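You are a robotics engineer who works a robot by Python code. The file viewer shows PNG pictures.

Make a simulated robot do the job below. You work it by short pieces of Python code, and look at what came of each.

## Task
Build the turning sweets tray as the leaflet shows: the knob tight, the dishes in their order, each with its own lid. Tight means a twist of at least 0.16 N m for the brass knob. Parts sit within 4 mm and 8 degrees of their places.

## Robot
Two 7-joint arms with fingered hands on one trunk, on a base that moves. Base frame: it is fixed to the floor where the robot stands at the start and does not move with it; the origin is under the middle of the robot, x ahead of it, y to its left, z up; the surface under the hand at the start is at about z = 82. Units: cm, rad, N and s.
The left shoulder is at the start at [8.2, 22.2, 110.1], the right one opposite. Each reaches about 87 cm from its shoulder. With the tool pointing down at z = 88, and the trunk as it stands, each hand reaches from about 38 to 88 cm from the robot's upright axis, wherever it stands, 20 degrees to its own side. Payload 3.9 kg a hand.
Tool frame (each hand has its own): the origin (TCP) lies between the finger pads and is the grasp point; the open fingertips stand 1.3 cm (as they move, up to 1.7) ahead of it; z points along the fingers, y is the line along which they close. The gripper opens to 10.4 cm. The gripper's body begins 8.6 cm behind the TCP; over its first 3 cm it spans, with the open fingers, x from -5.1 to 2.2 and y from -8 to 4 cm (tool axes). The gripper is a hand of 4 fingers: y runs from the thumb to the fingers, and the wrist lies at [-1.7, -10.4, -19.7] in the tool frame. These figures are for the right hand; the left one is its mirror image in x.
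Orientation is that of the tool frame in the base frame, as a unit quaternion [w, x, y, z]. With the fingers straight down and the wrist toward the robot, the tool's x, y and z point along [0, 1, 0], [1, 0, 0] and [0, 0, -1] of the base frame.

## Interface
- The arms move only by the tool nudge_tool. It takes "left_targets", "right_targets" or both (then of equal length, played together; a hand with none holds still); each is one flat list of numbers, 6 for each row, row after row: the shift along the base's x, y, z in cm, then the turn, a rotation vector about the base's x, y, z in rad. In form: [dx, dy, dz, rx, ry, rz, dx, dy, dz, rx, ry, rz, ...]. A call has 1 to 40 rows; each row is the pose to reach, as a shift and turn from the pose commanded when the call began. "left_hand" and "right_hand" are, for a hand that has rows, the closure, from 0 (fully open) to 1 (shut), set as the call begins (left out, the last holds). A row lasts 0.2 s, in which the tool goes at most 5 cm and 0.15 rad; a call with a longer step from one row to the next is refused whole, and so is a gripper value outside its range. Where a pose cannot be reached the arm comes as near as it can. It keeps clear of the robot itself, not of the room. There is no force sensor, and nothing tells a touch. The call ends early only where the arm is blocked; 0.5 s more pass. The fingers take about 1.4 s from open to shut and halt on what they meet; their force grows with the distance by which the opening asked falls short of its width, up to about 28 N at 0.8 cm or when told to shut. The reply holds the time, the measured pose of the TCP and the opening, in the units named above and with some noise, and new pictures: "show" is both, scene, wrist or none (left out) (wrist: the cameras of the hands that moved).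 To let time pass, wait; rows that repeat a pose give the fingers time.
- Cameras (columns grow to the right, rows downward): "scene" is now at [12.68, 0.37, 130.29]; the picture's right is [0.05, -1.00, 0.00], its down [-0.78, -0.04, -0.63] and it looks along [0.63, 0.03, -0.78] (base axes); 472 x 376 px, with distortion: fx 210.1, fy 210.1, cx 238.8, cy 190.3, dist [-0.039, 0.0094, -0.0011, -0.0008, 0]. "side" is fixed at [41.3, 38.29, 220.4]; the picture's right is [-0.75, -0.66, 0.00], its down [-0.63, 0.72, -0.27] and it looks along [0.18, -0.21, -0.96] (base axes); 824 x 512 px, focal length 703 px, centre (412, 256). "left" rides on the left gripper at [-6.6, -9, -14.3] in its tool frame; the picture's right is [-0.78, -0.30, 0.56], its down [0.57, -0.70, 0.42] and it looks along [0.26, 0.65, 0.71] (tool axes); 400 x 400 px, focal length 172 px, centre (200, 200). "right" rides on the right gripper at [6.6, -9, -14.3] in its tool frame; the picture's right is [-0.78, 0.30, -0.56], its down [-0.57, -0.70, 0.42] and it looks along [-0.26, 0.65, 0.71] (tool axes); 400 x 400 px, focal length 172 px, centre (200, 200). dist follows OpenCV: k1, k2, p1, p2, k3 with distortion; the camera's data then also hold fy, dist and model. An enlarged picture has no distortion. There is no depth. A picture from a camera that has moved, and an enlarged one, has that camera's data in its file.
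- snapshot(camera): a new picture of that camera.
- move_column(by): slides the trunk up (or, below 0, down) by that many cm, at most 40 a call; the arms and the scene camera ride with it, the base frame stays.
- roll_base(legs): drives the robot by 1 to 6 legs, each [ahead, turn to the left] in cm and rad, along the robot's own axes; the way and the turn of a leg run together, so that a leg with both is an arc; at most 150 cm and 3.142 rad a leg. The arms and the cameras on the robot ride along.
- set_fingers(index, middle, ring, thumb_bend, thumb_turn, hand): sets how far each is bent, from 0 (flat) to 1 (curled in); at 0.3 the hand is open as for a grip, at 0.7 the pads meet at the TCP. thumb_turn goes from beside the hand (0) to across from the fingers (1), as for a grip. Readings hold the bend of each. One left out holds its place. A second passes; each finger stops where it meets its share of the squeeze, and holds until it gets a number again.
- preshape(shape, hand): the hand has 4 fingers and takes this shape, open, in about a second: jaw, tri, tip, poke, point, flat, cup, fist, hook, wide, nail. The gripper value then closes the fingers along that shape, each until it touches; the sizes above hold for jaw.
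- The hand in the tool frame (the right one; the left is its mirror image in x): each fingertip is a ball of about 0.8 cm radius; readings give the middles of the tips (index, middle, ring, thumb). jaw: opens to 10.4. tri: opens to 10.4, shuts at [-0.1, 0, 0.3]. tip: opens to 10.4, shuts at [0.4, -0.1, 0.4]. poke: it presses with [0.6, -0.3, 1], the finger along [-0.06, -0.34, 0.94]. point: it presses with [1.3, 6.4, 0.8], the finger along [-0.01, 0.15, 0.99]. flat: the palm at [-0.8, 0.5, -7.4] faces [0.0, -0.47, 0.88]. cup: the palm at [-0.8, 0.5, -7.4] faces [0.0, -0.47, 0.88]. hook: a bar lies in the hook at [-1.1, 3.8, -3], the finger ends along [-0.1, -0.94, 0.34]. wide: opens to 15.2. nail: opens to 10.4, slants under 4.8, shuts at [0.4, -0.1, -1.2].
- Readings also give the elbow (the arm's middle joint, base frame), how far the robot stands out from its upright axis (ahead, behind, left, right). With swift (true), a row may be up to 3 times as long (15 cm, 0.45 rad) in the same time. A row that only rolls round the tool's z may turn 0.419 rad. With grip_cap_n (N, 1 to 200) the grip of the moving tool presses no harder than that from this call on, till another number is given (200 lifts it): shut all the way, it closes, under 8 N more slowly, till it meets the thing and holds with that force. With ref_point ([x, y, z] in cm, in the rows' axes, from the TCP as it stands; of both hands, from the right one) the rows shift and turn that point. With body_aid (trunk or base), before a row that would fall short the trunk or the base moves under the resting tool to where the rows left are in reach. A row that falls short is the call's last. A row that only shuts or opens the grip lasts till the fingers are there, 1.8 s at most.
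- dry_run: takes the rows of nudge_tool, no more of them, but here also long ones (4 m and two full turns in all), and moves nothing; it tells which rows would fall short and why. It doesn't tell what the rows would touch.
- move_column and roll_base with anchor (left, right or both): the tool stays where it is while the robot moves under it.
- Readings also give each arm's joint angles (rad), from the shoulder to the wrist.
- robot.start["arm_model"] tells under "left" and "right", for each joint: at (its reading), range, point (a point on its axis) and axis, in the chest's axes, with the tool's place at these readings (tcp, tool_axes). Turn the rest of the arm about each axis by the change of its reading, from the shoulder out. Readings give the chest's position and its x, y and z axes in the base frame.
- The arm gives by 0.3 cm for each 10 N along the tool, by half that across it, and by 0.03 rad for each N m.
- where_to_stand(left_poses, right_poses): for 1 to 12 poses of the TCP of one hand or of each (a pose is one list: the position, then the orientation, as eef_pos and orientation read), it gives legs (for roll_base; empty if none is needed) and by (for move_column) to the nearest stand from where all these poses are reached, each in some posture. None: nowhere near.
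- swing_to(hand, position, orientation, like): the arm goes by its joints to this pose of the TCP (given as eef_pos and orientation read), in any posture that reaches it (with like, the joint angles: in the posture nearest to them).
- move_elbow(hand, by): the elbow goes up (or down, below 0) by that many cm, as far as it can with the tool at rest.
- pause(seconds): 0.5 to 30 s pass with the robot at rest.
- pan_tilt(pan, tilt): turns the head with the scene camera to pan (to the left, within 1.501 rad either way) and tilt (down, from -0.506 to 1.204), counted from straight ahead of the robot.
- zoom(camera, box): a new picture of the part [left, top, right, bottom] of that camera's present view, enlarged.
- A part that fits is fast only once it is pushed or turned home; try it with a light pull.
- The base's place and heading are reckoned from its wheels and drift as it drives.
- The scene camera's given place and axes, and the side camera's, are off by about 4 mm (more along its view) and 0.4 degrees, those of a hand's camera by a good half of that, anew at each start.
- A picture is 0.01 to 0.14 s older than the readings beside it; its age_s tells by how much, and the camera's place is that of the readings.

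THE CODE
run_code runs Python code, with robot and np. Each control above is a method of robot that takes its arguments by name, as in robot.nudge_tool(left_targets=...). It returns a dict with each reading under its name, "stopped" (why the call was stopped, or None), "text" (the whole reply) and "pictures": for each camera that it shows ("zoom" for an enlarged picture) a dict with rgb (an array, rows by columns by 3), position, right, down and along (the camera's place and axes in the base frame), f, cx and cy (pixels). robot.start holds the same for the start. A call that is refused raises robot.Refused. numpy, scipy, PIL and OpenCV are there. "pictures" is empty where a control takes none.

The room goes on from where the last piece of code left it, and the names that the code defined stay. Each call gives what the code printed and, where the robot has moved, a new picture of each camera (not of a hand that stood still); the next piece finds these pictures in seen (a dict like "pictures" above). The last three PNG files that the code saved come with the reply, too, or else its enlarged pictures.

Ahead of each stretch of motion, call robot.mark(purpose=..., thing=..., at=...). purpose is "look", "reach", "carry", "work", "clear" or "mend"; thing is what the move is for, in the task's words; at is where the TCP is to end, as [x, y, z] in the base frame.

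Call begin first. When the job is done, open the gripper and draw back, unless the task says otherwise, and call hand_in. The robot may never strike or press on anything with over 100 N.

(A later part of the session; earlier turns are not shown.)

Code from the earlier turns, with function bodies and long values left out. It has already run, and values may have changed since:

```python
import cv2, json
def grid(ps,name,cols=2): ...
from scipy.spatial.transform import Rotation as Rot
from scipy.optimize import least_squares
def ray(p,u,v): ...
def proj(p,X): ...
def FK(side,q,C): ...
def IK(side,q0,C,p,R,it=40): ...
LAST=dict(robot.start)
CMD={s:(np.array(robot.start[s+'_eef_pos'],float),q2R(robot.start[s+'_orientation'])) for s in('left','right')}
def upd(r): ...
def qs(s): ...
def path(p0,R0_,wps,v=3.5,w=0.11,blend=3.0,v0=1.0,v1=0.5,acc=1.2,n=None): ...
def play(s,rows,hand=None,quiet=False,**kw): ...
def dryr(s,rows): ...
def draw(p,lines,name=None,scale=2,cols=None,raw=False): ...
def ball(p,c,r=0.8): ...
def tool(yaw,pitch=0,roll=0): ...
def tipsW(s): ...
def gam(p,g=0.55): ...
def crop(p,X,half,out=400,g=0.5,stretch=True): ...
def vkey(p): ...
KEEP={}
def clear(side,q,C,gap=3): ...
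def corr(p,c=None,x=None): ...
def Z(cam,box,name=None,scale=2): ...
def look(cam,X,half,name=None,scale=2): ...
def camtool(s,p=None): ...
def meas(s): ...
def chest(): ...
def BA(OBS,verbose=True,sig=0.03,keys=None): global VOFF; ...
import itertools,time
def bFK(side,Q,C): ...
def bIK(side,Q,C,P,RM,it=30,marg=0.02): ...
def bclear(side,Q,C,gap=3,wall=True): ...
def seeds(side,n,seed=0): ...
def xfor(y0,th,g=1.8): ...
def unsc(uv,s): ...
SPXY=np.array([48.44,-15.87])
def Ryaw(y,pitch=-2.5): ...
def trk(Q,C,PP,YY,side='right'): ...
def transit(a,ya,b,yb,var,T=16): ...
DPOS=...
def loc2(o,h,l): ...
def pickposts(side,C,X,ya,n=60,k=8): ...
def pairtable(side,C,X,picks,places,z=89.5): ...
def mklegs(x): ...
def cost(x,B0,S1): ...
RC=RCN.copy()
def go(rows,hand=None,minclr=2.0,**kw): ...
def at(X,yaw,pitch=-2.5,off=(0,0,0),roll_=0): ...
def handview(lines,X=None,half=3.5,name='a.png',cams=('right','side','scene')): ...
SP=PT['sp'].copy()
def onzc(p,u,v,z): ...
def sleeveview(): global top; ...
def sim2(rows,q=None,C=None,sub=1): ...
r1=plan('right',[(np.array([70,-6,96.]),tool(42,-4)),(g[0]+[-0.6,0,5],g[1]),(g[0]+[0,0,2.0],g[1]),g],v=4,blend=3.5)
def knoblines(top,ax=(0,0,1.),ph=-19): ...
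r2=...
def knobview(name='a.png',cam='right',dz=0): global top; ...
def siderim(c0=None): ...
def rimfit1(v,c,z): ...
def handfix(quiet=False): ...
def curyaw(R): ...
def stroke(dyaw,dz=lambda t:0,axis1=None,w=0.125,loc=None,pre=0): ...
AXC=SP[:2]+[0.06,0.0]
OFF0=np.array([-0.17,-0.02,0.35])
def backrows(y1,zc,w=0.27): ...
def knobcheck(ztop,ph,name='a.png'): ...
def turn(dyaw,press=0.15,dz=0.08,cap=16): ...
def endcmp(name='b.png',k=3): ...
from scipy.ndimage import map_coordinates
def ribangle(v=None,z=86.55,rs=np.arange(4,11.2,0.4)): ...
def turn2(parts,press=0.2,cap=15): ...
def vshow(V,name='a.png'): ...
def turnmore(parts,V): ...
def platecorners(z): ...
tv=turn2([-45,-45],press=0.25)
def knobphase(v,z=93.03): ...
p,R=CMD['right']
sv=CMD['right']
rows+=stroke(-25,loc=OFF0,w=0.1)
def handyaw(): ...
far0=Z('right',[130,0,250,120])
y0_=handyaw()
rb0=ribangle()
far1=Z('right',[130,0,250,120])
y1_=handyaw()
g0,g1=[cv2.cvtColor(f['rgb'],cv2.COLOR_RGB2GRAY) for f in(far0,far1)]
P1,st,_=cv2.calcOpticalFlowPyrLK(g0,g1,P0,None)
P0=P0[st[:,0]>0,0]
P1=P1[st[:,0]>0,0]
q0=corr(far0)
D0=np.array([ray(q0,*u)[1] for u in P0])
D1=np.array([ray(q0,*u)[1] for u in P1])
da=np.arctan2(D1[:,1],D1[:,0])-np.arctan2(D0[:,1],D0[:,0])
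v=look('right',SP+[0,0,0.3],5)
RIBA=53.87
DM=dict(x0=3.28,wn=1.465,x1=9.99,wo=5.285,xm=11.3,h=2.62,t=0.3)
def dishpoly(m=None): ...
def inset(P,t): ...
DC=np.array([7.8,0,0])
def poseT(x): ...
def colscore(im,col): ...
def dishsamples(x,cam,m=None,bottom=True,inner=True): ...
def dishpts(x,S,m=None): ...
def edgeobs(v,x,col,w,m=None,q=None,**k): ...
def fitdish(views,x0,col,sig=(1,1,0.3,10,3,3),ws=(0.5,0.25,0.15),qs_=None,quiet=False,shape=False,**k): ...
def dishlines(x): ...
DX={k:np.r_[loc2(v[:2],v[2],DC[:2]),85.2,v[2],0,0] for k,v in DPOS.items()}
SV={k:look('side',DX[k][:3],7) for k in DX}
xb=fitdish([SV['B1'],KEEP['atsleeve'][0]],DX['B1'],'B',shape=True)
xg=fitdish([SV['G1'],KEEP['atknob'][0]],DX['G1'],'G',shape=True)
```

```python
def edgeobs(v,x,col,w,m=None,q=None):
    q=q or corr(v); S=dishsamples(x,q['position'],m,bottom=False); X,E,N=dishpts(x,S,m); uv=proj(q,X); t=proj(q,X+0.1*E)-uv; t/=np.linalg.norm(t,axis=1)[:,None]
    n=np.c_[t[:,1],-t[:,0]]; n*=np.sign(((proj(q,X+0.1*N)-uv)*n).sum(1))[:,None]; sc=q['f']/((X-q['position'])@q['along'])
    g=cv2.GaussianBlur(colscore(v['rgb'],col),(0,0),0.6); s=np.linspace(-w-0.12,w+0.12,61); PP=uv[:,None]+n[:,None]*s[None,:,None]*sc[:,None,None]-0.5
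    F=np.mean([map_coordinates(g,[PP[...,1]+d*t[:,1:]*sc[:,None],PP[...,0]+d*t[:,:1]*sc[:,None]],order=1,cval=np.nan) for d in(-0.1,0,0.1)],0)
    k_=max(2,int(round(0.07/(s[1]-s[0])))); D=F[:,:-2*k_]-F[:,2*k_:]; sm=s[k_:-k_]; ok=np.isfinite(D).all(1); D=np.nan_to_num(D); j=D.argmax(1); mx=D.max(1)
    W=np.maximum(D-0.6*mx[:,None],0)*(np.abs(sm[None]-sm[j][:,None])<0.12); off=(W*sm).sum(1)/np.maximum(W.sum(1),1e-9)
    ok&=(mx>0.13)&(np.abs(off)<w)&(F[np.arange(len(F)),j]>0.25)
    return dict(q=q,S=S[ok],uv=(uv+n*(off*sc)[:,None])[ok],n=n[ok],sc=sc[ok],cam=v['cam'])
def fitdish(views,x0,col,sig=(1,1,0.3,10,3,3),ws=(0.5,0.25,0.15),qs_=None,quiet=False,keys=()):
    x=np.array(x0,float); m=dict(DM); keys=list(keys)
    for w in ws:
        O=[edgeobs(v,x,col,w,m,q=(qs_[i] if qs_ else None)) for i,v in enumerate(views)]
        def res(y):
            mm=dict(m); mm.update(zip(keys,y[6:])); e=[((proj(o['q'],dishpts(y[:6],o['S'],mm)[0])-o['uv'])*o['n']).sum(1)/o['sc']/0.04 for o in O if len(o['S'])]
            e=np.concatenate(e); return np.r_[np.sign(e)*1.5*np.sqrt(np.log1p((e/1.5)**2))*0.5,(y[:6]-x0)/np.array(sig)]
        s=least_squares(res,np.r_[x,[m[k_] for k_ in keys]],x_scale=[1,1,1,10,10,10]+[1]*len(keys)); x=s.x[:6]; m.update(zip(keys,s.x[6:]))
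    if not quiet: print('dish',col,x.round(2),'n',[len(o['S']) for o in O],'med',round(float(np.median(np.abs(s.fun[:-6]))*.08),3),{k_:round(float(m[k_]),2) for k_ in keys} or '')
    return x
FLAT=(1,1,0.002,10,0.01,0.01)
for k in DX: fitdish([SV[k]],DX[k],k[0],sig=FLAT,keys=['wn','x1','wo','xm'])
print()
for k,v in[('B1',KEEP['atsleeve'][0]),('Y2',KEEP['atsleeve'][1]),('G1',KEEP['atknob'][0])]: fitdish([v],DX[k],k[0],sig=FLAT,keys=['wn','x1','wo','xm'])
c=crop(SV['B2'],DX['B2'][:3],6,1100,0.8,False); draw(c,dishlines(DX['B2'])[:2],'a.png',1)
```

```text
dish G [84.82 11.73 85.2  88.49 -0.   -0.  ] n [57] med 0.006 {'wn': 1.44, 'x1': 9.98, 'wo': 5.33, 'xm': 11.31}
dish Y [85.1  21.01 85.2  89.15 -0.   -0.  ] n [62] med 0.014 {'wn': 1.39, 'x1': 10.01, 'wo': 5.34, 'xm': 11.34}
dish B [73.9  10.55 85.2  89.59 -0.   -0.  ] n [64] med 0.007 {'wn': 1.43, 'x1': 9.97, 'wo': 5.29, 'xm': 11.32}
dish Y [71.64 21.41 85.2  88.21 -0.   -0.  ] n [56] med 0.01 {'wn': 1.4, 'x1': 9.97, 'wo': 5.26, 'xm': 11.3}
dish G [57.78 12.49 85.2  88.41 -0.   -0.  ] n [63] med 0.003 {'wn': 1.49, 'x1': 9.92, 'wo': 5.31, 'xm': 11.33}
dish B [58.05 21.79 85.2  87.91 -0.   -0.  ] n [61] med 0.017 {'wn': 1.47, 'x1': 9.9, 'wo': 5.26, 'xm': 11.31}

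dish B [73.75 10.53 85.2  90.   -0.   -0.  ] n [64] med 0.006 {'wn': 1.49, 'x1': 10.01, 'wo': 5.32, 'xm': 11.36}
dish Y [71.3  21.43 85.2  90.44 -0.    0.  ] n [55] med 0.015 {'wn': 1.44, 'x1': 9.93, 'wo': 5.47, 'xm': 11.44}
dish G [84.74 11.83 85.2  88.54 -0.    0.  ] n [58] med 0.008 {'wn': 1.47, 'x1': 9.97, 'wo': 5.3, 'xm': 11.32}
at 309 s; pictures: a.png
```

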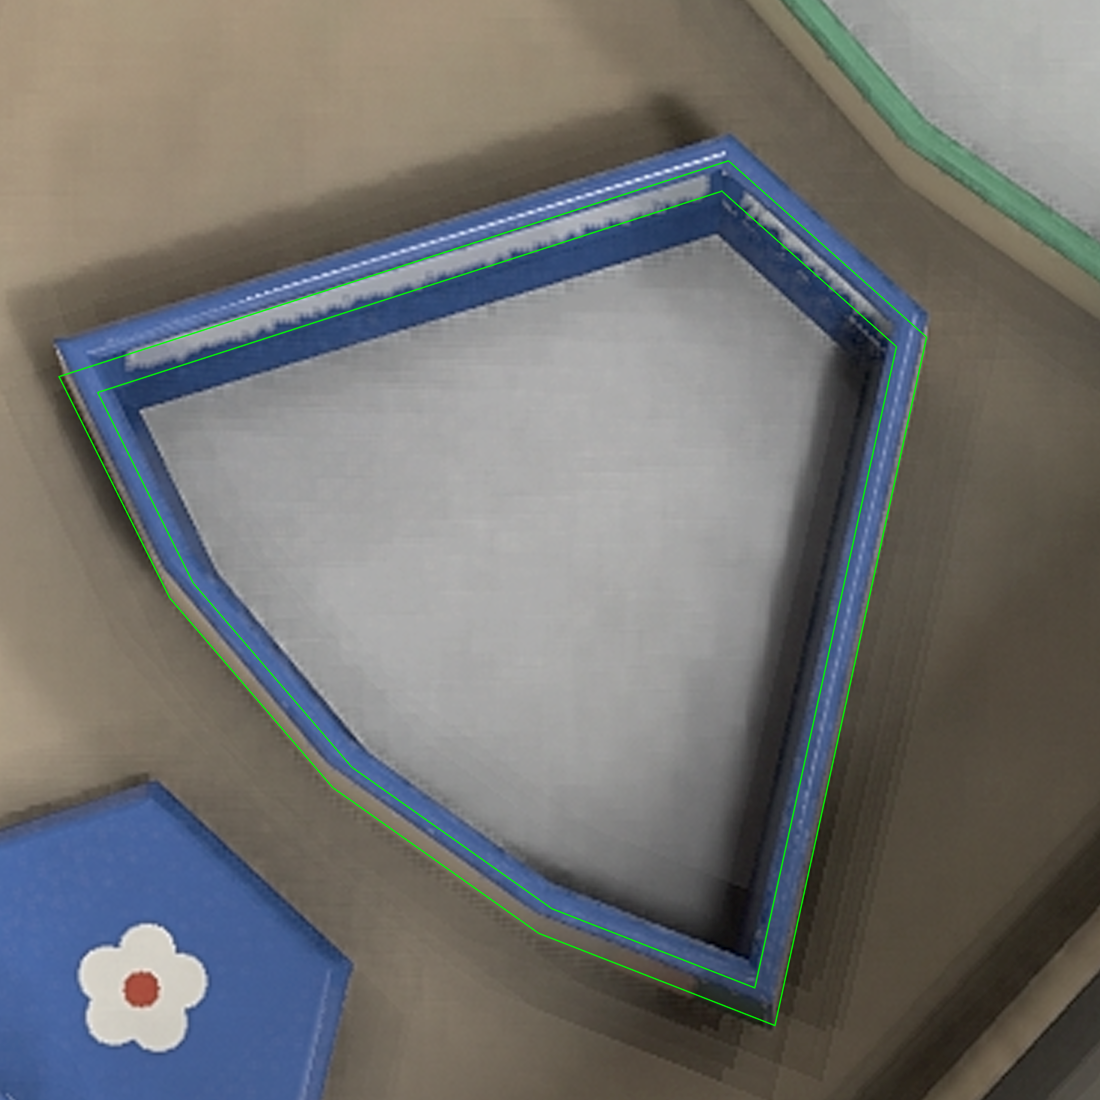

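```python
DM.update(wn=1.45,x1=9.97,wo=5.3,xm=11.32)
for k in DX: DX[k]=fitdish([SV[k]],DX[k],k[0],sig=FLAT)
am=robot.start['arm_model']['right']; J_=am['joints'] if 'joints' in am else am
try: RNG=np.array([j['range'] for j in J_])
except Exception as e: print(type(am),str(am)[:600]); RNG=None
print(RNG)
```

```text
dish G [84.82 11.73 85.2  88.38 -0.   -0.  ] n [57] med 0.007 
dish Y [85.1  21.04 85.2  89.08 -0.   -0.  ] n [62] med 0.021 
dish B [73.9  10.56 85.2  89.6  -0.    0.  ] n [64] med 0.01 
dish Y [71.64 21.43 85.2  88.7   0.    0.  ] n [63] med 0.025 
dish G [57.78 12.47 85.2  88.42 -0.   -0.  ] n [63] med 0.022 
dish B [58.06 21.77 85.2  88.16 -0.   -0.  ] n [63] med 0.015 
<class 'dict'> {'at': [1.4748, 1.2535, -0.85312, 1.8956, 1.36537, -1.58214, 0.95522], 'range': [[-1.15192, 2.96706], [-0.40143, 2.56563], [-2.56563, 2.56563], [0.03491, 2.51327], [-2.86234, 2.86234], [-2.00713, 2.00713], [-3.00197, 3.00197]], 'point': [[6.98, -15.36, 0.01], [9.02, -21.76, 1.78], [14.02, -28.66, 3.41], [27.69, -42.99, 8.53], [34.93, -35.78, 13.38], [49.49, -20.44, 24.69], [52.8, -20.44, 20.29]], 'axis': [[-0.0001, -0.9553, 0.2955], [-0.0956, -0.2941, -0.951], [0.5762, -0.7954, 0.1881], [-0.4617, -0.1269, 0.8779], [0.4552, 0.8155, 0.3573], [0.6511, -0.5786, 0.4912], [0.6022, -0.0002, -0.7984]]
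None
at 309 s; pictures: none, as the robot has not moved
```

```python
LOm=np.array([-1.152,-0.07,-2.566,0.035,-2.862,-2.007,-3.002]); HIm=np.array([2.967,2.566,2.566,2.513,2.862,2.007,3.002]); MG=0.3
def bstep(Q,C,P,RM,gain=0.5,cap=0.08):
    Q,e=bIK('right',Q,C,P,RM,it=5); g=np.maximum(0,MG-(Q-LOm))-np.maximum(0,MG-(HIm-Q)); g[:,3]=0; i=np.where(np.abs(g).max(1)>0.01)[0]
    if len(i):
        f=bFK('right',Q[i],C); J=np.concatenate([np.cross(f['A'],f['p'][:,None]-f['P']),30*f['A']],2).transpose(0,2,1); n=np.linalg.svd(J)[2][:,-1]
        s=np.clip(gain*(g[i]*n).sum(1)/((n**2*(g[i]!=0)).sum(1)+0.05),-cap,cap); Q[i],e[i]=bIK('right',Q[i]+s[:,None]*n,C,P[i],RM[i],it=3)
    return Q,e
def sim3(rows,q=None,C=None,full=False):
    C=C or chest(); Q=(qs('right') if q is None else np.array(q,float))[None].copy(); H=[Q[0].copy()]; em=0
    for p,R in rows: Q,e=bstep(Q,C,np.array(p,float)[None],R.as_matrix()[None]); H.append(Q[0].copy()); em=max(em,e[0])
    H=np.array(H); c=bclear('right',H[1:],C,wall=False); k=int(c.argmin())
    if full: return H,c
    return H[-1],dict(clr=round(float(c[k]),1),k=k,what=clear('right',H[k+1],C)[1:],err=round(float(em),2),dq=round(float(np.abs(np.diff(H,axis=0)).max()),2),elb=FK('right',H[-1],C)['P'][3].round(0).tolist())
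sv=CMD['right']
CMD['right']=at(np.r_[AXC,92.6],205,0,off=OFF0); print(sim3(stroke(-160,loc=OFF0,w=0.14),[-0.99,1.17,0.66,1.96,1.6,-1.96,-2.74])[0],'real [-0.88 0.21 1.03 2.27 1.26 -1.3 -0.57]')
print(sim3(stroke(-90,loc=OFF0,w=0.14),[-0.99,1.17,0.66,1.96,1.6,-1.96,-2.74])[0])
CMD['right']=sv
print(sim3(r1,[-0.96,0.88,0.99,1.79,1.93,-1.45,-1.26]),'real [0.34 0.91 -0.1 0.8 0.26 -0.89 1.1]')
print(sim3(r2,[0.34,0.91,-0.09,0.8,0.27,-0.89,1.1]),'real [-1.02 1.3 0.66 1.84 1.8 -1.97 -2.67]')
```

```text
[-0.86  0.2   1.04  2.28  1.25 -1.33 -0.58] real [-0.88 0.21 1.03 2.27 1.26 -1.3 -0.57]
[-0.9   0.72  0.97  1.87  1.8  -1.73 -1.58]
(array([ 0.34,  0.92, -0.12,  0.8 ,  0.28, -0.88,  1.11]), {'clr': 2.5, 'k': 22, 'what': ('wall', 'fing'), 'err': 0.01, 'dq': 0.19, 'elb': [41.0, -5.0, 109.0]}) real [0.34 0.91 -0.1 0.8 0.26 -0.89 1.1]
(array([-1.06,  1.33,  0.67,  1.84,  1.83, -1.95, -2.67]), {'clr': 3.0, 'k': 0, 'what': ('wall', 'fing'), 'err': 0.03, 'dq': 0.24, 'elb': [31.0, -27.0, 125.0]}) real [-1.02 1.3 0.66 1.84 1.8 -1.97 -2.67]
at 309 s; pictures: none, as the robot has not moved
```

```python
def trk(Q,C,PP,YY):
    cm=np.full(len(Q),99.); em=np.zeros(len(Q)); tv=np.zeros(len(Q)); dq=np.zeros(len(Q))
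    for t in range(PP.shape[1]):
        Q2,e=bstep(Q.copy(),C,PP[:,t],Ryaw(YY[:,t]),cap=0.12); d=np.abs(Q2-Q); tv+=np.linalg.norm(d,axis=1); dq=np.maximum(dq,d.max(1)); Q=Q2; em=np.maximum(em,e); cm=np.minimum(cm,bclear('right',Q,C,wall=False))
    return Q,cm,em,dq,tv
def braise(Q,C,by):
    f=bFK('right',Q,C); P,RM,z0=f['p'],f['R'],f['P'][:,3,2]; Q=Q.copy()
    for it in range(12):
        f=bFK('right',Q,C); J=np.concatenate([np.cross(f['A'],f['p'][:,None]-f['P']),30*f['A']],2).transpose(0,2,1); n=np.linalg.svd(J)[2][:,-1]
        dz=(bFK('right',Q+1e-3*n,C)['P'][:,3,2]-f['P'][:,3,2])/1e-3; s=np.clip((z0+by-f['P'][:,3,2])*dz/(dz**2+2),-0.25,0.25); Q,e=bIK('right',Q+s[:,None]*n,C,P,RM,it=3,marg=0.1)
    return Q
GRP={'L':((6.6,3.2),-60),'R':((6.6,-3.2),60),'A':((11.15,0),0)}
def pickpose(k,g): x=DX[k]; return np.r_[loc2(x[:2],x[3],np.array(GRP[g][0])-DC[:2]),84.7],x[3]+GRP[g][1]
def placepose(a,g): return np.r_[loc2(RC,a,GRP[g][0]),88.4],a+GRP[g][1]
def leg(a,ya,b,yb,T,win=(0,1),za=None,zb=None):
    W=[a]+([np.r_[a[:2],za]] if za else [])+([np.r_[b[:2],zb]] if zb else [])+[b]; W=np.array(W,float); s=np.r_[0,np.cumsum(np.linalg.norm(np.diff(W,axis=0),axis=1)+1e-3)]
    s0=s[1] if za else 0; s1=s[-2] if zb else s[-1]; g=np.r_[[s0] if za else [],np.linspace(s0,s1,T+1)[1:],[s[-1]] if zb else []]
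    return np.c_[[np.interp(g,s,W[:,k]) for k in range(3)]].T,ya+(yb-ya)*np.clip(((g-s0)/(s1-s0)-win[0])/(win[1]-win[0]),0,1)
VIA=np.array([64,-3,97.])
def run_out(Q,C,a,ya,b,yb,f,up):
    """platter -> via (elbow raised by up) -> pick; all arrays"""
    ym=ya+(yb-ya)*f; L1=[leg(a[i],ya[i],VIA,ym[i],9,za=97) for i in range(len(Q))]; L2=[leg(VIA,ym[i],b[i],yb[i],8,zb=91) for i in range(len(Q))]
    Q,c1,e1,d1,t1=trk(Q,C,np.array([l[0] for l in L1]),np.array([l[1] for l in L1])); i=np.where(up>0)[0]
    if len(i): Q[i]=braise(Q[i],C,up[i])
    Q,c2,e2,d2,t2=trk(Q,C,np.array([l[0] for l in L2]),np.array([l[1] for l in L2])); return Q,np.minimum(c1,c2),np.maximum(e1,e2),np.maximum(d1,d2),t1+t2
def run_in(Q,C,a,ya,b,yb,f):
    ym=ya+(yb-ya)*f; L=[]
    for i in range(len(Q)): l1=leg(a[i],ya[i],VIA,ym[i],8,za=91); l2=leg(VIA,ym[i],b[i],yb[i],10,zb=97); L.append((np.vstack([l1[0],l2[0]]),np.r_[l1[1],l2[1]]))
    return trk(Q,C,np.array([l[0] for l in L]),np.array([l[1] for l in L]))
def Cz(z): C=chest(); return (np.r_[C[0][:2],z],C[1])
ALLOW={'G1':'L','Y1':'L','B1':'LA','Y2':'LA','G2':'RA','B2':'RA'}
t0=time.time()
for z in(125,130,135):
    C=Cz(z); a=np.r_[SPXY,97.]; q,e=IK('right',qs('right'),C,a,tool(85,-2.5)); print('trunk',z,q,round(e,2))
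    opts=[(k,g,f,up) for k in ALLOW for g in ALLOW[k] for up in(0,8,16) for f in(0.3,0.6)]; N=len(opts)
    B=np.array([pickpose(k,g)[0] for k,g,_,_ in opts]); YB=np.array([pickpose(k,g)[1] for k,g,_,_ in opts])
    Q,c,e,d,tv_=run_out(np.tile(q,(N,1)),C,np.tile(a,(N,1)),np.full(N,85.),B,YB,np.array([o[2] for o in opts]),np.array([o[3] for o in opts],float))
    for i in range(0,N,6): print('  ',opts[i][:2],' | '.join('%4.1f%s'%(c[j],'!' if e[j]>0.15 else ' ') for j in range(i,i+6)),Q[i+2])
print(time.time()-t0)
```

```text
trunk 125 [-0.89  0.5   1.15  2.04  1.74 -1.63 -1.14] 0.0
   ('G1', 'L')  4.4  |  4.1  |  7.5  |  6.9  |  8.7  |  8.1  [ 0.21  1.1  -0.25  1.05  1.01 -0.65  0.27]
   ('Y1', 'L') -1.7  | -1.8  |  0.9  |  0.3  |  2.5  |  1.6  [ 0.47  0.98 -0.43  0.89  0.9  -0.67  0.35]
   ('B1', 'L')  3.6  |  3.5  |  5.8  |  5.4  |  6.8  |  6.2  [-0.3   1.09  0.    1.62  0.69 -0.7   0.62]
   ('B1', 'A')  2.3  |  2.3  |  4.3  |  4.3  |  5.5  |  5.5  [ 0.39  1.06 -0.13  0.8   1.72 -1.18 -1.27]
   ('Y2', 'L') -0.8  | -0.9  |  1.3  |  0.6  |  2.4  |  1.9  [-0.02  1.04 -0.25  1.61  0.49 -0.84  0.87]
   ('Y2', 'A') -1.3  | -1.3  |  0.9  |  0.9  |  2.4  |  2.4  [ 0.51  0.99 -0.3   0.9   1.64 -1.04 -1.04]
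   ('G2', 'R')  6.8  |  6.6  |  7.3  |  6.6  |  7.7  |  6.6  [ 0.23  1.12 -0.19  1.14  1.82 -1.66 -1.89]
   ('G2', 'A')  2.5  |  2.5  |  3.7  |  3.8  |  5.0  |  5.0  [-0.33  1.24  0.    1.79  1.64 -0.74 -0.71]
   ('B2', 'R')  0.1  |  0.4  |  1.0  |  1.5  |  2.1  |  2.7  [ 0.51  0.99 -0.35  0.98  1.74 -1.64 -1.82]
   ('B2', 'A') -0.6  | -0.6  |  1.5  |  1.5  |  2.9  |  2.9  [ 0.03  1.21 -0.31  1.71  1.48 -0.73 -0.5 ]
trunk 130 [-0.86  0.47  1.05  1.98  1.66 -1.57 -1.23] 0.0
   ('G1', 'L')  1.8  |  1.5  |  5.1  |  4.3  |  7.7  |  6.3  [ 0.29  0.94 -0.19  0.85  0.96 -0.6   0.1 ]
   ('Y1', 'L') -1.2  | -1.3  |  0.8  |  0.1  |  2.7  |  1.8  [ 0.57  0.82 -0.35  0.61  0.89 -0.58  0.15]
   ('B1', 'L')  2.1  |  2.0  |  5.0  |  4.4  |  6.3  |  5.6  [-0.21  0.89  0.02  1.49  0.61 -0.69  0.48]
   ('B1', 'A')  3.8! |  3.8! |  4.3! |  4.3! |  4.7! |  4.7! [ 0.63  0.93 -0.13  0.36  1.63 -1.19 -1.53]
   ('Y2', 'L') -3.1  | -3.2  | -0.6  | -1.1  |  1.2  |  0.7  [ 0.    0.82 -0.17  1.47  0.38 -0.8   0.72]
   ('Y2', 'A')  0.2  |  0.2  |  2.2  |  2.2  |  3.3  |  3.3  [ 0.61  0.85 -0.27  0.61  1.59 -1.04 -1.24]
   ('G2', 'R')  5.1  |  5.5  |  6.2  |  6.5  |  7.6  |  6.5  [ 0.3   1.02 -0.24  0.97  1.72 -1.63 -1.99]
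   ('G2', 'A')  1.4  |  1.5  |  3.4  |  3.4  |  5.0  |  5.0  [-0.26  1.09 -0.06  1.68  1.55 -0.77 -0.79]
   ('B2', 'R')  0.8  |  1.2  |  2.1  |  2.6  |  3.2  |  5.2  [ 0.58  0.87 -0.37  0.74  1.65 -1.61 -1.96]
   ('B2', 'A') -2.0  | -2.0  |  0.7  |  0.7  |  3.2  |  3.2  [ 0.04  1.04 -0.29  1.58  1.4  -0.75 -0.6 ]
trunk 135 [-0.82  0.44  0.96  1.9   1.59 -1.51 -1.31] 0.01
   ('G1', 'L')  2.9  |  2.6  |  4.2  |  3.8  |  6.3  |  5.1  [ 0.51  0.82 -0.18  0.44  1.1  -0.5  -0.24]
   ('Y1', 'L')  1.0! |  0.4! |  4.0! |  3.7! |  5.5! |  4.6! [ 0.61  0.81 -0.74  0.5   1.17 -0.4   0.19]
   ('B1', 'L')  0.3  |  0.1  |  3.5  |  3.0  |  5.3  |  4.3  [-0.13  0.76  0.03  1.33  0.56 -0.63  0.35]
   ('B1', 'A')  7.5! |  7.5! |  7.7! |  7.7! |  7.8! |  7.8! [ 0.71  0.84 -0.1   0.14  1.6  -1.16 -1.69]
   ('Y2', 'L') -3.7  | -3.7  | -2.6  | -3.2  | -0.6  | -1.5  [ 0.05  0.65 -0.11  1.3   0.29 -0.72  0.6 ]
   ('Y2', 'A')  3.7! |  3.7! |  7.0! |  7.0! |  7.5! |  7.5! [ 0.87  0.7  -0.23  0.07  1.6  -1.02 -1.58]
   ('G2', 'R')  4.3  |  4.6  |  5.7  |  6.4  |  7.4  |  6.4  [ 0.44  0.89 -0.31  0.67  1.64 -1.6  -2.16]
   ('G2', 'A')  0.2  |  0.2  |  3.1  |  3.1  |  5.1  |  5.1  [-0.18  0.96 -0.11  1.53  1.51 -0.77 -0.9 ]
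   ('B2', 'R')  4.3! |  4.4! |  5.2! |  5.7! |  6.2! |  6.4! [ 0.66  0.77 -0.41  0.5   1.6  -1.56 -2.11]
   ('B2', 'A') -3.8  | -3.8  |  0.2  |  0.2  |  3.5  |  3.6  [ 0.07  0.9  -0.3   1.43  1.37 -0.74 -0.73]
1.632141351699829
at 309 s; pictures: none, as the robot has not moved
```

```python
def wideseeds(n,seed=0):
    rng=np.random.default_rng(seed); return np.c_[rng.uniform(-1,2.8,n),rng.uniform(0.3,2.4,n),rng.uniform(-2.5,2.0,n),rng.uniform(0.8,2.2,n),rng.uniform(-2.7,2.7,n),rng.uniform(-1.9,1.9,n),rng.uniform(-2.8,2.8,n)]
C=Cz(125)
for a,g in[(84,'A'),(144,'A'),(24,'R')]:
    X,yw=placepose(a,g); n=400; Q,e=bIK('right',wideseeds(n),C,np.tile(X,(n,1)),Ryaw([yw]*n),marg=0.2); c=bclear('right',Q,C); ok=(e<0.1)&(c>2); Q=Q[ok]; c=c[ok]; E=bFK('right',Q,C)['P'][:,3]
    keep=[]
    for i in np.lexsort((Q[:,0],Q[:,5]>0)):
        if all(np.linalg.norm(Q[i]-Q[j])>0.8 for j in keep): keep.append(i)
    print('place',a,g,yw)
    for i in keep: print('   ',Q[i],E[i].round(0),round(c[i],1))
```

```text
place 84 A 84
    [-0.95  0.69  0.72  2.1   1.64 -1.13 -1.02] [ 18. -29. 113.] 10.4
    [-0.88  2.37 -0.64  1.74 -2.03 -0.94 -2.64] [ 40.  -7. 139.] 10.4
    [-0.57  0.31  0.89  2.11  1.3  -1.6  -1.06] [ 15. -19. 102.] 9.6
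    [-0.3   2.22 -1.    1.8  -2.37 -0.75 -2.47] [ 38. -13. 140.] 10.4
    [ 0.3   2.19 -1.47  1.86 -2.66 -0.65 -2.3 ] [ 36. -17. 139.] 10.4
    [ 1.36  0.65  2.34  1.74 -1.11 -1.81 -2.72] [ 43.  14. 123.] 6.4
    [ 2.51  1.61  2.37  1.7  -2.28 -0.81 -2.59] [ 40. -11. 140.] 10.4
    [-0.95  0.74  0.64  1.72 -1.31  1.09  1.73] [ 19. -29. 114.] 10.4
    [-0.76  2.37 -0.85  2.1   1.3   0.9   0.08] [ 40.  -8. 140.] 10.4
    [-0.62  0.39  0.91  1.73 -1.74  1.51  1.75] [ 16. -21. 104.] 10.0
    [-0.15  2.23 -1.34  2.11  1.01  0.71  0.2 ] [ 37. -14. 140.] 10.4
    [ 0.41  2.21 -1.84  2.08  0.76  0.62  0.33] [ 35. -18. 139.] 10.4
    [ 0.96  2.27 -2.3   2.01  0.42  0.56  0.54] [ 33. -21. 137.] 10.4
    [2.22 1.45 2.37 2.05 1.31 0.94 0.01] [ 42.  -6. 140.] 10.4
place 144 A 144
    [-0.95  0.69  0.71  2.14  1.73 -1.75 -1.82] [ 18. -29. 113.] 6.7
    [ 0.86  2.25 -1.9   2.07  2.66 -0.95 -2.42] [ 34. -20. 138.] 6.7
    [-0.95  0.75  0.64  1.75 -1.45  1.72  0.96] [ 19. -29. 114.] 6.7
    [-0.74  2.37 -0.94  2.04  0.42  0.95 -0.22] [ 39.  -8. 140.] 6.7
    [-0.18  2.23 -1.36  2.    0.08  0.91  0.02] [ 37. -14. 140.] 6.7
    [ 0.43  2.2  -1.87  1.96 -0.19  0.93  0.2 ] [ 35. -18. 139.] 6.7
    [ 1.02  2.26 -2.33  1.89 -0.45  0.99  0.37] [ 33. -21. 137.] 6.7
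    [ 1.29  0.45  2.33  2.15  1.46  1.81 -0.89] [ 39.  17. 119.] 2.1
    [ 2.06  1.32  2.37  2.03  0.64  0.99 -0.46] [ 43.  -2. 140.] 6.7
    [ 2.69  1.61  1.98  1.92  0.16  0.88 -0.08] [ 39. -12. 141.] 6.7
place 24 R 84
    [-0.95  2.08 -0.59  1.31 -2.36 -1.1  -2.43] [ 40. -14. 135.] 12.8
    [-0.95  0.87  0.8   1.64  1.92 -1.24 -1.35] [ 22. -29. 117.] 12.8
    [-0.57  0.57  1.03  1.67  1.48 -1.65 -1.3 ] [ 21. -23. 106.] 11.8
    [-0.34  2.03 -1.09  1.36 -2.52 -1.05 -2.37] [ 39. -16. 135.] 12.8
    [ 0.31  2.03 -1.66  1.39 -2.66 -1.01 -2.32] [ 38. -17. 135.] 12.8
    [ 2.47  1.83  2.37  1.24 -2.55 -1.06 -2.4 ] [ 40. -15. 135.] 12.8
    [-0.95  2.12 -0.83  1.62  1.03  1.11  0.3 ] [ 40. -14. 136.] 12.8
    [-0.95  0.92  0.62  1.28 -1.03  1.22  1.39] [ 23. -29. 117.] 10.6
    [-0.63  0.65  0.97  1.27 -1.57  1.56  1.48] [ 22. -24. 108.] 10.6
    [-0.25  2.06 -1.42  1.63  0.84  1.03  0.37] [ 39. -16. 136.] 12.8
    [ 0.35  2.06 -1.96  1.61  0.7   0.99  0.43] [ 37. -18. 136.] 12.8
    [2.12 1.74 2.37 1.54 0.96 1.11 0.28] [ 41. -13. 136.] 12.8
    [2.75 1.82 1.85 1.5  0.83 1.04 0.36] [ 39. -16. 136.] 12.8
at 309 s; pictures: none, as the robot has not moved
```

```python
def run_out(Q,C,a,ya,b,yb,f,up,via):
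    ym=ya+(yb-ya)*f; L1=[leg(a[i],ya[i],via[i],ym[i],10,za=97) for i in range(len(Q))]; L2=[leg(via[i],ym[i],b[i],yb[i],7,zb=91) for i in range(len(Q))]
    Q,c1,e1,d1,t1=trk(Q,C,np.array([l[0] for l in L1]),np.array([l[1] for l in L1])); i=np.where(up>0)[0]
    if len(i): Q[i]=braise(Q[i],C,up[i])
    Q,c2,e2,d2,t2=trk(Q,C,np.array([l[0] for l in L2]),np.array([l[1] for l in L2])); return Q,np.minimum(c1,c2),np.maximum(e1,e2),np.maximum(d1,d2),t1+t2
C=Cz(125); a=np.r_[SPXY,97.]; q,e=IK('right',qs('right'),C,a,tool(85,-2.5))
BEST={}
for k in ALLOW:
  for g in ALLOW[k]:
    b,yb=pickpose(k,g); opts=[(f,up,np.r_[(1-l)*np.array([max(64,b[0]-6),-3])+l*b[:2],zv]) for up in(0,6,12,18) for f in(0.6,1.0) for l in(0,0.25,0.5,0.75) for zv in(95,100)]; N=len(opts)
    Q,c,e,d,tv_=run_out(np.tile(q,(N,1)),C,np.tile(a,(N,1)),np.full(N,85.),np.tile(b,(N,1)),np.full(N,yb),np.array([o[0] for o in opts]),np.array([o[1] for o in opts],float),np.array([o[2] for o in opts]))
    sc=np.where((e<0.15)&(d<0.5),c,-9); out=''
    for u in range(4):
        j=u*16+sc[u*16:u*16+16].argmax(); out+=' | up%d %.1f f%.1f %s'%(opts[j][1],sc[j],opts[j][0],opts[j][2].round(0))
    j=sc.argmax(); BEST[k,g]=Q[j]; print(k,g,out,Q[j])
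print()
for (k,g),q1 in BEST.items():
    b,yb=pickpose(k,g); opts=[(al,f) for al in(-36,24,84,144,204,264) for f in(0.25,0.5,0.75)]; N=len(opts); PL=[placepose(al,g) for al,f in opts]
    Q,c,e,d,tv_=run_in(np.tile(q1,(N,1)),C,np.tile(b,(N,1)),np.full(N,yb),np.array([p[0] for p in PL]),np.array([p[1] for p in PL],float),np.array([o[1] for o in opts]))
    sc=np.where((e<0.15),c,-9).reshape(6,3); dd=d.reshape(6,3)
    print(k,g,'  '.join('%4d:%4.1f(%.1f)'%(PL[3*i][1],sc[i].max(),dd[i,sc[i].argmax()]) for i in range(6)))
```

```text
G1 L  | up0 5.3 f0.6 [ 80.   7. 100.] | up6 7.8 f0.6 [80.  7. 95.] | up12 9.1 f0.6 [80.  7. 95.] | up18 9.1 f0.6 [76. -3. 95.] [ 0.32  1.31 -0.71  1.09  1.22 -0.46  0.45]
Y1 L  | up0 -1.0 f0.6 [ 80.  14. 100.] | up6 1.6 f0.6 [ 80.  14. 100.] | up12 4.8 f0.6 [80. 14. 95.] | up18 7.6 f0.6 [79.  8. 95.] [ 0.95  1.25 -1.66  0.97  1.43 -0.27  0.72]
B1 L  | up0 4.0 f1.0 [ 69.   6. 100.] | up6 5.4 f0.6 [ 69.   6. 100.] | up12 6.6 f0.6 [ 68.   3. 100.] | up18 7.4 f0.6 [ 69.   6. 100.] [-0.28  1.41 -0.3   1.62  0.68 -0.47  1.  ]
B1 A  | up0 2.6 f1.0 [ 72.  10. 100.] | up6 4.5 f1.0 [72. 10. 95.] | up12 6.3 f1.0 [72. 10. 95.] | up18 7.5 f1.0 [72. 10. 95.] [ 0.72  1.28 -1.11  0.69  2.55 -0.99 -1.48]
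Y2 L  | up0 -0.3 f0.6 [ 67.  14. 100.] | up6 0.6 f0.6 [ 64.  -3. 100.] | up12 2.3 f0.6 [ 65.   3. 100.] | up18 2.7 f1.0 [ 66.   9. 100.] [ 0.07  1.29 -0.55  1.63  0.54 -0.69  1.15]
Y2 A  | up0 -1.0 f1.0 [ 70.  18. 100.] | up6 0.9 f1.0 [ 70.  18. 100.] | up12 3.0 f1.0 [70. 18. 95.] | up18 6.6 f1.0 [70. 18. 95.] [ 0.9   1.21 -1.29  0.81  2.5  -0.81 -1.27]
G2 R  | up0 8.1 f1.0 [64. -3. 95.] | up6 8.8 f1.0 [62.  8. 95.] | up12 8.8 f1.0 [62.  8. 95.] | up18 9.1 f0.6 [62.  8. 95.] [ 0.38  1.31 -0.62  1.12  2.14 -1.49 -1.97]
G2 A  | up0 2.7 f1.0 [ 64.  -3. 100.] | up6 3.5 f1.0 [ 64.  -3. 100.] | up12 4.8 f1.0 [ 64.  -3. 100.] | up18 5.2 f1.0 [64. -3. 95.] [-0.18  1.58 -0.35  1.78  2.05 -0.47 -0.85]
B2 R  | up0 1.8 f1.0 [ 64.  -3. 100.] | up6 3.8 f1.0 [64. -3. 95.] | up12 7.8 f1.0 [64. -3. 95.] | up18 7.9 f1.0 [62. 15. 95.] [ 1.02  1.21 -1.52  0.88  2.58 -1.35 -2.06]
B2 A  | up0 -0.3 f1.0 [ 64.  -3. 100.] | up6 1.2 f1.0 [ 64.  -3. 100.] | up12 2.8 f1.0 [ 64.  -3. 100.] | up18 3.1 f1.0 [64. -3. 95.] [ 0.18  1.4  -0.6   1.72  1.66 -0.54 -0.49]

G1 L  -96: 3.9(0.5)   -36:-9.0(0.7)    24:-9.0(0.7)    84:-9.0(0.4)   144:11.8(0.5)   204:-9.0(0.8)
Y1 L  -96: 3.8(0.6)   -36:-9.0(0.4)    24:-9.0(0.6)    84: 9.4(0.3)   144:11.4(0.4)   204:-9.0(0.5)
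B1 L  -96: 2.1(0.3)   -36: 0.7(0.2)    24:-9.0(0.3)    84: 7.5(0.5)   144: 7.5(0.6)   204: 7.5(0.9)
B1 A  -36:-9.0(0.6)    24:10.3(0.6)    84: 7.3(0.8)   144: 5.6(0.7)   204: 7.5(0.3)   264:-9.0(1.6)
Y2 L  -96: 1.2(0.3)   -36: 0.7(0.3)    24:-9.0(0.5)    84: 3.6(0.5)   144: 3.6(0.6)   204:-9.0(0.8)
Y2 A  -36: 7.3(0.6)    24:10.4(0.3)    84:-9.0(0.7)   144: 5.6(0.4)   204: 7.5(0.3)   264:-9.0(1.6)
G2 R   24:10.6(0.8)    84: 7.3(0.5)   144: 6.8(0.3)   204: 2.1(0.2)   264:-9.0(1.2)   324:-9.0(1.6)
G2 A  -36:-9.0(0.8)    24: 5.2(0.8)    84: 5.2(0.4)   144: 5.2(0.3)   204: 5.2(0.4)   264:-9.0(1.7)
B2 R   24:-9.0(0.7)    84: 6.9(0.7)   144: 6.7(0.3)   204: 2.1(0.2)   264:-9.0(1.2)   324:-9.0(1.4)
B2 A  -36:-9.0(0.5)    24: 5.3(0.6)    84:-9.0(0.8)   144: 5.3(0.3)   204: 5.3(0.4)   264:-9.0(1.6)
at 309 s; pictures: none, as the robot has not moved
```

```python
PIT=-5; OFFD=np.array([-0.15,-0.17,0.33])
def wallpt(g,s=3.3):
    if g=='A': return np.array([DM['xm']-0.17,0]),0
    sg=1 if g=='L' else -1; a=np.array([DM['x0'],sg*DM['wn']]); b=np.array([DM['x1'],sg*DM['wo']]); u=(b-a)/np.linalg.norm(b-a); n=np.array([u[1],-u[0]])*sg
    return a+s*u+0.15*n,float(np.degrees(np.arctan2(n[1],n[0])))
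def grasp(x,g,s=3.3):
    l,dy=wallpt(g,s); T,R=poseT(x); depth=0.75 if g=='A' else 0.95
    return at(T(np.r_[l,-depth]),x[3]+dy,PIT,off=OFFD)
def slot(al): return np.r_[loc2(RC,al,DC[:2]),ZF+DM['h'],al,0,0]
ZF=86.30
def up(pose,dz): return pose[0]+[0,0,dz],pose[1]
def simraise(q,by,C=None): return braise(np.array(q)[None],C or chest(),np.array([by],float))[0]
def outplan(g,via,yv,raise_,z0=97.0,pre=(),v=4.2):
    p,R=CMD['right']; r0=list(pre); s=r0[-1] if r0 else (p,R)
    if raise_:
        r1=r0+path(*s,[(np.r_[s[0][:2],z0],s[1]),(np.array(via,float),tool(yv,PIT))],v=v,w=0.13); r2=path(*r1[-1],[up(g,5.5),g],v=v,w=0.13)
        q,i1=sim3(r1); q=simraise(q,raise_); q,i2=sim3(r2,q); return r1,r2,q,i1,i2
    r1=r0+path(*s,[(np.r_[s[0][:2],z0],s[1]),(np.array(via,float),tool(yv,PIT)),up(g,5.5),g],v=v,w=0.13); q,i1=sim3(r1); return r1,[],q,i1,i1
def inplan(g,hv,via,f,q=None,v=4.0,z1=97.0,dyaw=None):
    y0=curyaw(g[1]); d=(curyaw(hv[1])-y0+150)%360-150 if dyaw is None else dyaw; mid=Rot.from_euler('z',d*f,degrees=True)*g[1]
    rows=path(*g,[up(g,6.5),(np.array(via,float),mid),(np.r_[hv[0][:2],z1],hv[1]),hv],v=v,w=0.13); q,i=sim3(rows,q); return rows,q,i
DX['B2']=fitdish([look('side',DX['B2'][:3],7)],DX['B2'],'B',sig=FLAT)
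g=grasp(DX['B2'],'R'); hv=up(grasp(slot(RIBA-30),'R'),2.0); print(g[0],curyaw(g[1]),hv[0],curyaw(hv[1]))
for via in[(63,-3,96),(62,3,96),(62,8,95)]:
  for ra in(9,12,15):
    r1,r2,q,i1,i2=outplan(g,via,148,ra); print(via,ra,i1['clr'],i2,q)
    for vb,f in[((63,-3,96),0.2),((63,-3,96),0.5)]:
        r3,q3,i3=inplan(g,hv,vb,f,q); print('        in',f,i3,q3)
```

```text
dish B [58.06 21.77 85.2  88.13 -0.   -0.  ] n [62] med 0.017 
[60.77 20.04 84.59] 148.2121244406807 [ 55.18 -15.91  90.31] 83.95018435819605
(63, -3, 96) 9 7.7 {'clr': 7.1, 'k': 11, 'what': ('leaf', 'elb'), 'err': 0.03, 'dq': 0.07, 'elb': [46.0, 1.0, 121.0]} [ 0.96  1.21 -1.43  0.87  2.56 -1.4  -2.07]
        in 0.2 {'clr': 7.9, 'k': 10, 'what': ('shelf', 'wrist'), 'err': 0.24, 'dq': 1.35, 'elb': [21.0, -28.0, 113.0]} [-0.87  0.76  0.91  1.69  1.84 -1.38 -1.31]
        in 0.5 {'clr': 8.0, 'k': 0, 'what': ('leaf', 'elb'), 'err': 0.08, 'dq': 1.12, 'elb': [21.0, -28.0, 113.0]} [-0.88  0.76  0.91  1.69  1.84 -1.37 -1.31]
(63, -3, 96) 12 7.7 {'clr': 7.1, 'k': 11, 'what': ('leaf', 'elb'), 'err': 0.04, 'dq': 0.07, 'elb': [46.0, 1.0, 121.0]} [ 0.97  1.21 -1.44  0.86  2.57 -1.4  -2.07]
        in 0.2 {'clr': 7.9, 'k': 10, 'what': ('shelf', 'wrist'), 'err': 0.24, 'dq': 1.35, 'elb': [21.0, -28.0, 113.0]} [-0.87  0.76  0.91  1.69  1.84 -1.38 -1.31]
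        in 0.5 {'clr': 8.0, 'k': 8, 'what': ('shelf', 'wrist'), 'err': 0.08, 'dq': 1.12, 'elb': [21.0, -28.0, 113.0]} [-0.88  0.76  0.91  1.69  1.84 -1.37 -1.31]
(63, -3, 96) 15 7.7 {'clr': 7.1, 'k': 11, 'what': ('leaf', 'elb'), 'err': 0.04, 'dq': 0.07, 'elb': [46.0, 1.0, 121.0]} [ 0.97  1.21 -1.44  0.86  2.57 -1.4  -2.07]
        in 0.2 {'clr': 7.9, 'k': 10, 'what': ('shelf', 'wrist'), 'err': 0.24, 'dq': 1.35, 'elb': [21.0, -28.0, 113.0]} [-0.87  0.76  0.91  1.69  1.84 -1.38 -1.31]
        in 0.5 {'clr': 8.0, 'k': 8, 'what': ('shelf', 'wrist'), 'err': 0.08, 'dq': 1.12, 'elb': [21.0, -28.0, 113.0]} [-0.88  0.76  0.91  1.69  1.84 -1.37 -1.31]
(62, 3, 96) 9 7.8 {'clr': 6.4, 'k': 10, 'what': ('leaf', 'elb'), 'err': 0.01, 'dq': 0.08, 'elb': [45.0, -0.0, 120.0]} [ 0.88  1.21 -1.26  0.89  2.45 -1.42 -2.02]
        in 0.2 {'clr': 7.2, 'k': 0, 'what': ('leaf', 'elb'), 'err': 0.14, 'dq': 1.25, 'elb': [21.0, -28.0, 113.0]} [-0.87  0.76  0.91  1.69  1.84 -1.38 -1.31]
        in 0.5 {'clr': 7.2, 'k': 0, 'what': ('leaf', 'elb'), 'err': 0.03, 'dq': 1.08, 'elb': [21.0, -28.0, 113.0]} [-0.88  0.76  0.91  1.69  1.84 -1.37 -1.31]
(62, 3, 96) 12 7.8 {'clr': 7.2, 'k': 10, 'what': ('leaf', 'elb'), 'err': 0.02, 'dq': 0.07, 'elb': [46.0, 1.0, 121.0]} [ 0.97  1.21 -1.45  0.86  2.57 -1.39 -2.07]
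        in 0.2 {'clr': 7.9, 'k': 10, 'what': ('shelf', 'wrist'), 'err': 0.24, 'dq': 1.35, 'elb': [21.0, -28.0, 113.0]} [-0.87  0.76  0.91  1.69  1.84 -1.38 -1.31]
        in 0.5 {'clr': 8.0, 'k': 8, 'what': ('shelf', 'wrist'), 'err': 0.08, 'dq': 1.12, 'elb': [21.0, -28.0, 113.0]} [-0.88  0.76  0.91  1.69  1.84 -1.37 -1.31]
(62, 3, 96) 15 7.8 {'clr': 7.2, 'k': 10, 'what': ('leaf', 'elb'), 'err': 0.02, 'dq': 0.07, 'elb': [46.0, 1.0, 121.0]} [ 0.97  1.21 -1.45  0.86  2.57 -1.39 -2.07]
        in 0.2 {'clr': 7.9, 'k': 10, 'what': ('shelf', 'wrist'), 'err': 0.24, 'dq': 1.35, 'elb': [21.0, -28.0, 113.0]} [-0.87  0.76  0.91  1.69  1.84 -1.38 -1.31]
        in 0.5 {'clr': 8.0, 'k': 8, 'what': ('shelf', 'wrist'), 'err': 0.08, 'dq': 1.12, 'elb': [21.0, -28.0, 113.0]} [-0.88  0.76  0.91  1.69  1.84 -1.37 -1.31]
(62, 8, 95) 9 8.8 {'clr': 6.0, 'k': 8, 'what': ('leaf', 'elb'), 'err': 0.01, 'dq': 0.08, 'elb': [45.0, -1.0, 120.0]} [ 0.83  1.2  -1.17  0.9   2.39 -1.43 -2.  ]
        in 0.2 {'clr': 6.8, 'k': 0, 'what': ('leaf', 'elb'), 'err': 0.09, 'dq': 1.2, 'elb': [21.0, -28.0, 113.0]} [-0.87  0.76  0.91  1.69  1.84 -1.38 -1.31]
        in 0.5 {'clr': 6.8, 'k': 0, 'what': ('leaf', 'elb'), 'err': 0.02, 'dq': 1.07, 'elb': [21.0, -28.0, 113.0]} [-0.88  0.76  0.91  1.69  1.84 -1.37 -1.31]
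(62, 8, 95) 12 8.8 {'clr': 7.2, 'k': 8, 'what': ('leaf', 'elb'), 'err': 0.02, 'dq': 0.08, 'elb': [46.0, 1.0, 121.0]} [ 0.97  1.21 -1.44  0.86  2.57 -1.39 -2.07]
        in 0.2 {'clr': 7.9, 'k': 10, 'what': ('shelf', 'wrist'), 'err': 0.24, 'dq': 1.35, 'elb': [21.0, -28.0, 113.0]} [-0.87  0.76  0.91  1.69  1.84 -1.38 -1.31]
        in 0.5 {'clr': 8.0, 'k': 8, 'what': ('shelf', 'wrist'), 'err': 0.08, 'dq': 1.12, 'elb': [21.0, -28.0, 113.0]} [-0.88  0.76  0.91  1.69  1.84 -1.37 -1.31]
(62, 8, 95) 15 8.8 {'clr': 7.2, 'k': 8, 'what': ('leaf', 'elb'), 'err': 0.02, 'dq': 0.08, 'elb': [46.0, 1.0, 121.0]} [ 0.97  1.21 -1.45  0.86  2.57 -1.39 -2.07]
        in 0.2 {'clr': 7.9, 'k': 10, 'what': ('shelf', 'wrist'), 'err': 0.24, 'dq': 1.35, 'elb': [21.0, -28.0, 113.0]} [-0.87  0.76  0.91  1.69  1.84 -1.38 -1.31]
        in 0.5 {'clr': 8.0, 'k': 8, 'what': ('shelf', 'wrist'), 'err': 0.08, 'dq': 1.12, 'elb': [21.0, -28.0, 113.0]} [-0.88  0.76  0.91  1.69  1.84 -1.37 -1.31]
at 309 s; pictures: 1131_zoom.png
```

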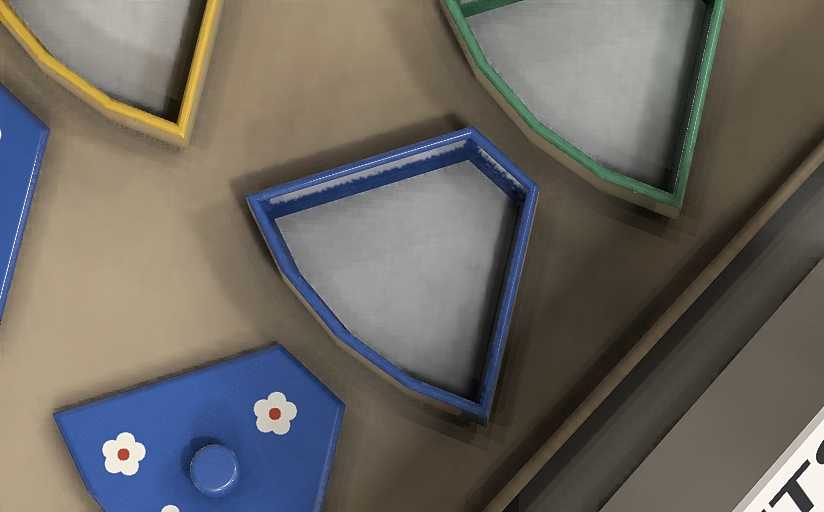

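```python
def searchin(g,hv,q,dyaw=None,vias=None,fs=(0.3,0.6,0.9),top=4):
    vias=vias or [(x,y,z) for x,y in[(60,0),(64,-4),(68,-8),(66,-14)] for z in(96,)]; res=[]
    for vb in vias:
        for f in fs:
            r3,q3,i3=inplan(g,hv,vb,f,q,dyaw=dyaw); res.append((i3['dq']+0.15*max(0,4.5-i3['clr'])+(i3['err']>0.1)*5+0.01*len(r3),vb,f,len(r3),i3,q3,r3))
    res.sort(key=lambda r:r[0])
    for r in res[:top]: print('     in',*r[1:6])
    return res[0][-1]
t0=time.time()
for ra in(4,6):
    r1,r2,q,i1,i2=outplan(g,(63,-3,96),148,ra); print(ra,i1['clr'],i2,q); searchin(g,hv,q)
print(time.time()-t0)
```

```text
4 7.7 {'clr': 2.7, 'k': 11, 'what': ('leaf', 'elb'), 'err': 0.02, 'dq': 0.09, 'elb': [44.0, -3.0, 115.0]} [ 0.57  1.09 -0.59  0.95  1.98 -1.57 -1.88]
     in (66, -14, 96) 0.9 19 {'clr': 3.5, 'k': 0, 'what': ('leaf', 'elb'), 'err': 0.03, 'dq': 0.33, 'elb': [21.0, -28.0, 114.0]} [-0.88  0.76  0.91  1.69  1.85 -1.37 -1.31]
     in (68, -8, 96) 0.9 20 {'clr': 3.4, 'k': 0, 'what': ('leaf', 'elb'), 'err': 0.03, 'dq': 0.34, 'elb': [21.0, -28.0, 113.0]} [-0.88  0.76  0.91  1.69  1.84 -1.37 -1.31]
     in (64, -4, 96) 0.6 18 {'clr': 3.4, 'k': 0, 'what': ('leaf', 'elb'), 'err': 0.02, 'dq': 0.48, 'elb': [21.0, -28.0, 113.0]} [-0.88  0.76  0.91  1.69  1.84 -1.37 -1.31]
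     in (64, -4, 96) 0.9 19 {'clr': 3.5, 'k': 0, 'what': ('leaf', 'elb'), 'err': 0.03, 'dq': 0.55, 'elb': [21.0, -28.0, 113.0]} [-0.88  0.76  0.91  1.69  1.84 -1.38 -1.31]
6 7.7 {'clr': 4.3, 'k': 11, 'what': ('leaf', 'elb'), 'err': 0.01, 'dq': 0.08, 'elb': [45.0, -2.0, 117.0]} [ 0.68  1.16 -0.84  0.93  2.17 -1.5  -1.93]
     in (68, -8, 96) 0.9 20 {'clr': 5.0, 'k': 0, 'what': ('leaf', 'elb'), 'err': 0.03, 'dq': 0.42, 'elb': [21.0, -28.0, 113.0]} [-0.88  0.76  0.91  1.69  1.84 -1.37 -1.31]
     in (66, -14, 96) 0.9 19 {'clr': 5.1, 'k': 0, 'what': ('leaf', 'elb'), 'err': 0.03, 'dq': 0.58, 'elb': [21.0, -28.0, 114.0]} [-0.88  0.76  0.91  1.69  1.85 -1.37 -1.31]
     in (66, -14, 96) 0.6 20 {'clr': 5.1, 'k': 0, 'what': ('leaf', 'elb'), 'err': 0.03, 'dq': 0.64, 'elb': [21.0, -28.0, 114.0]} [-0.88  0.76  0.91  1.69  1.85 -1.37 -1.31]
     in (68, -8, 96) 0.6 19 {'clr': 5.1, 'k': 0, 'what': ('leaf', 'elb'), 'err': 0.02, 'dq': 0.7, 'elb': [21.0, -28.0, 114.0]} [-0.88  0.76  0.91  1.69  1.85 -1.37 -1.31]
2.935042142868042
at 309 s; pictures: none, as the robot has not moved
```

```python
def reach(k,gk,via,yv,ra,thing,s=3.3,pre=(),h1=None,hand=0.72,z0=97.0):
    global g
    v=look('side',DX[k][:3],7); x=fitdish([v],DX[k],k[0],sig=FLAT); assert np.linalg.norm(x[:2]-DX[k][:2])<0.4; DX[k]=x
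    g=grasp(x,gk,s); r1,r2,q,i1,i2=outplan(g,via,yv,ra,pre=pre,z0=z0); print(i1,i2)
    assert min(i1['clr'],i2['clr'])>2.4
    robot.mark(purpose='reach',thing=thing,at=[round(float(a),1) for a in g[0]])
    assert dryr('right',r1).startswith('every')
    if ra:
        play('right',r1,hand=h1,quiet=True); r=upd(robot.move_elbow(hand='right',by=float(ra)))
        pm,Rm=meas('right'); pc,Rc=camtool('right'); print('after elbow',LAST['right_elbow'],(pm+pc)/2-CMD['right'][0],r['stopped'])
        q,i2=sim3(r2); print(i2); assert i2['clr']>2.4 and dryr('right',r2).startswith('every')
        play('right',r2,hand=hand)
    else: play('right',r1,hand=hand)
    return dishcheck(k,gk,s)
def dishcheck(k,gk,s=3.3):
    x=DX[k]; v=look('right',x[:3],7.5); xa=fitdish([v],x,k[0],sig=(1,1,0.002,10,0.01,0.01)); p,R=camtool('right',v); ga=grasp(xa,gk,s)
    print('wall minus hand (tool axes)',R.inv().apply(ga[0]-p),'yaw',round(curyaw(ga[1])-curyaw(R),1))
    T=tipsW('right'); vs_=look('side',x[:3],7.5)
    grid([draw(gam(v,.75),dishlines(xa)[:2]+[ball(v,t) for t in T[[0,1,3]]],scale=2),draw(crop(vs_,x[:3],7,800,.8,False),dishlines(x)[:2]+[ball(vs_,t) for t in T[[0,1,3]]],scale=1)],'a.png',2); return xa
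xa=reach('B2','R',(63,-3,96),148,6,'blue dish')
```

```text
dish B [58.06 21.77 85.2  88.17 -0.   -0.  ] n [63] med 0.016 
{'clr': 7.7, 'k': 11, 'what': ('shelf', 'wrist'), 'err': 0.03, 'dq': 0.13, 'elb': [41.0, -16.0, 122.0]} {'clr': 4.3, 'k': 11, 'what': ('leaf', 'elb'), 'err': 0.01, 'dq': 0.08, 'elb': [45.0, -2.0, 117.0]}
after elbow [41.23, -14.9, 125.4] [0.02 0.08 0.01] None
{'clr': 2.7, 'k': 11, 'what': ('leaf', 'elb'), 'err': 0.01, 'dq': 0.09, 'elb': [44.0, -3.0, 115.0]}
right t 316.2 stop None pos [60.32 19.93 84.54] err [-0.45 -0.11 -0.05] (read [-0.18 -0.08  0.02] ) rot [ 2.  4. -1.] w 2.93 
   q [ 0.56  1.08 -0.55  0.95  1.96 -1.58 -1.88] elb [43.28, -2.32, 114.72] chest [-6.35, 6.08, 125.0] clr (2.6, 'leaf', 'elb')
   tips [[0.9, 2.3, 0.41], [-1.0, 2.25, 0.34], [-3.05, -0.63, -5.42], [0.0, -2.32, 0.33]] bend [0.59, 0.59, 0.95, 0.59, 1.0]
dish B [58.16 22.4  85.2  88.58 -0.   -0.  ] n [19] med 0.015 
wall minus hand (tool axes) [-0.94 -0.08 -0.06] yaw 0.4
at 316 s; pictures: scene, right, side, a.png
```

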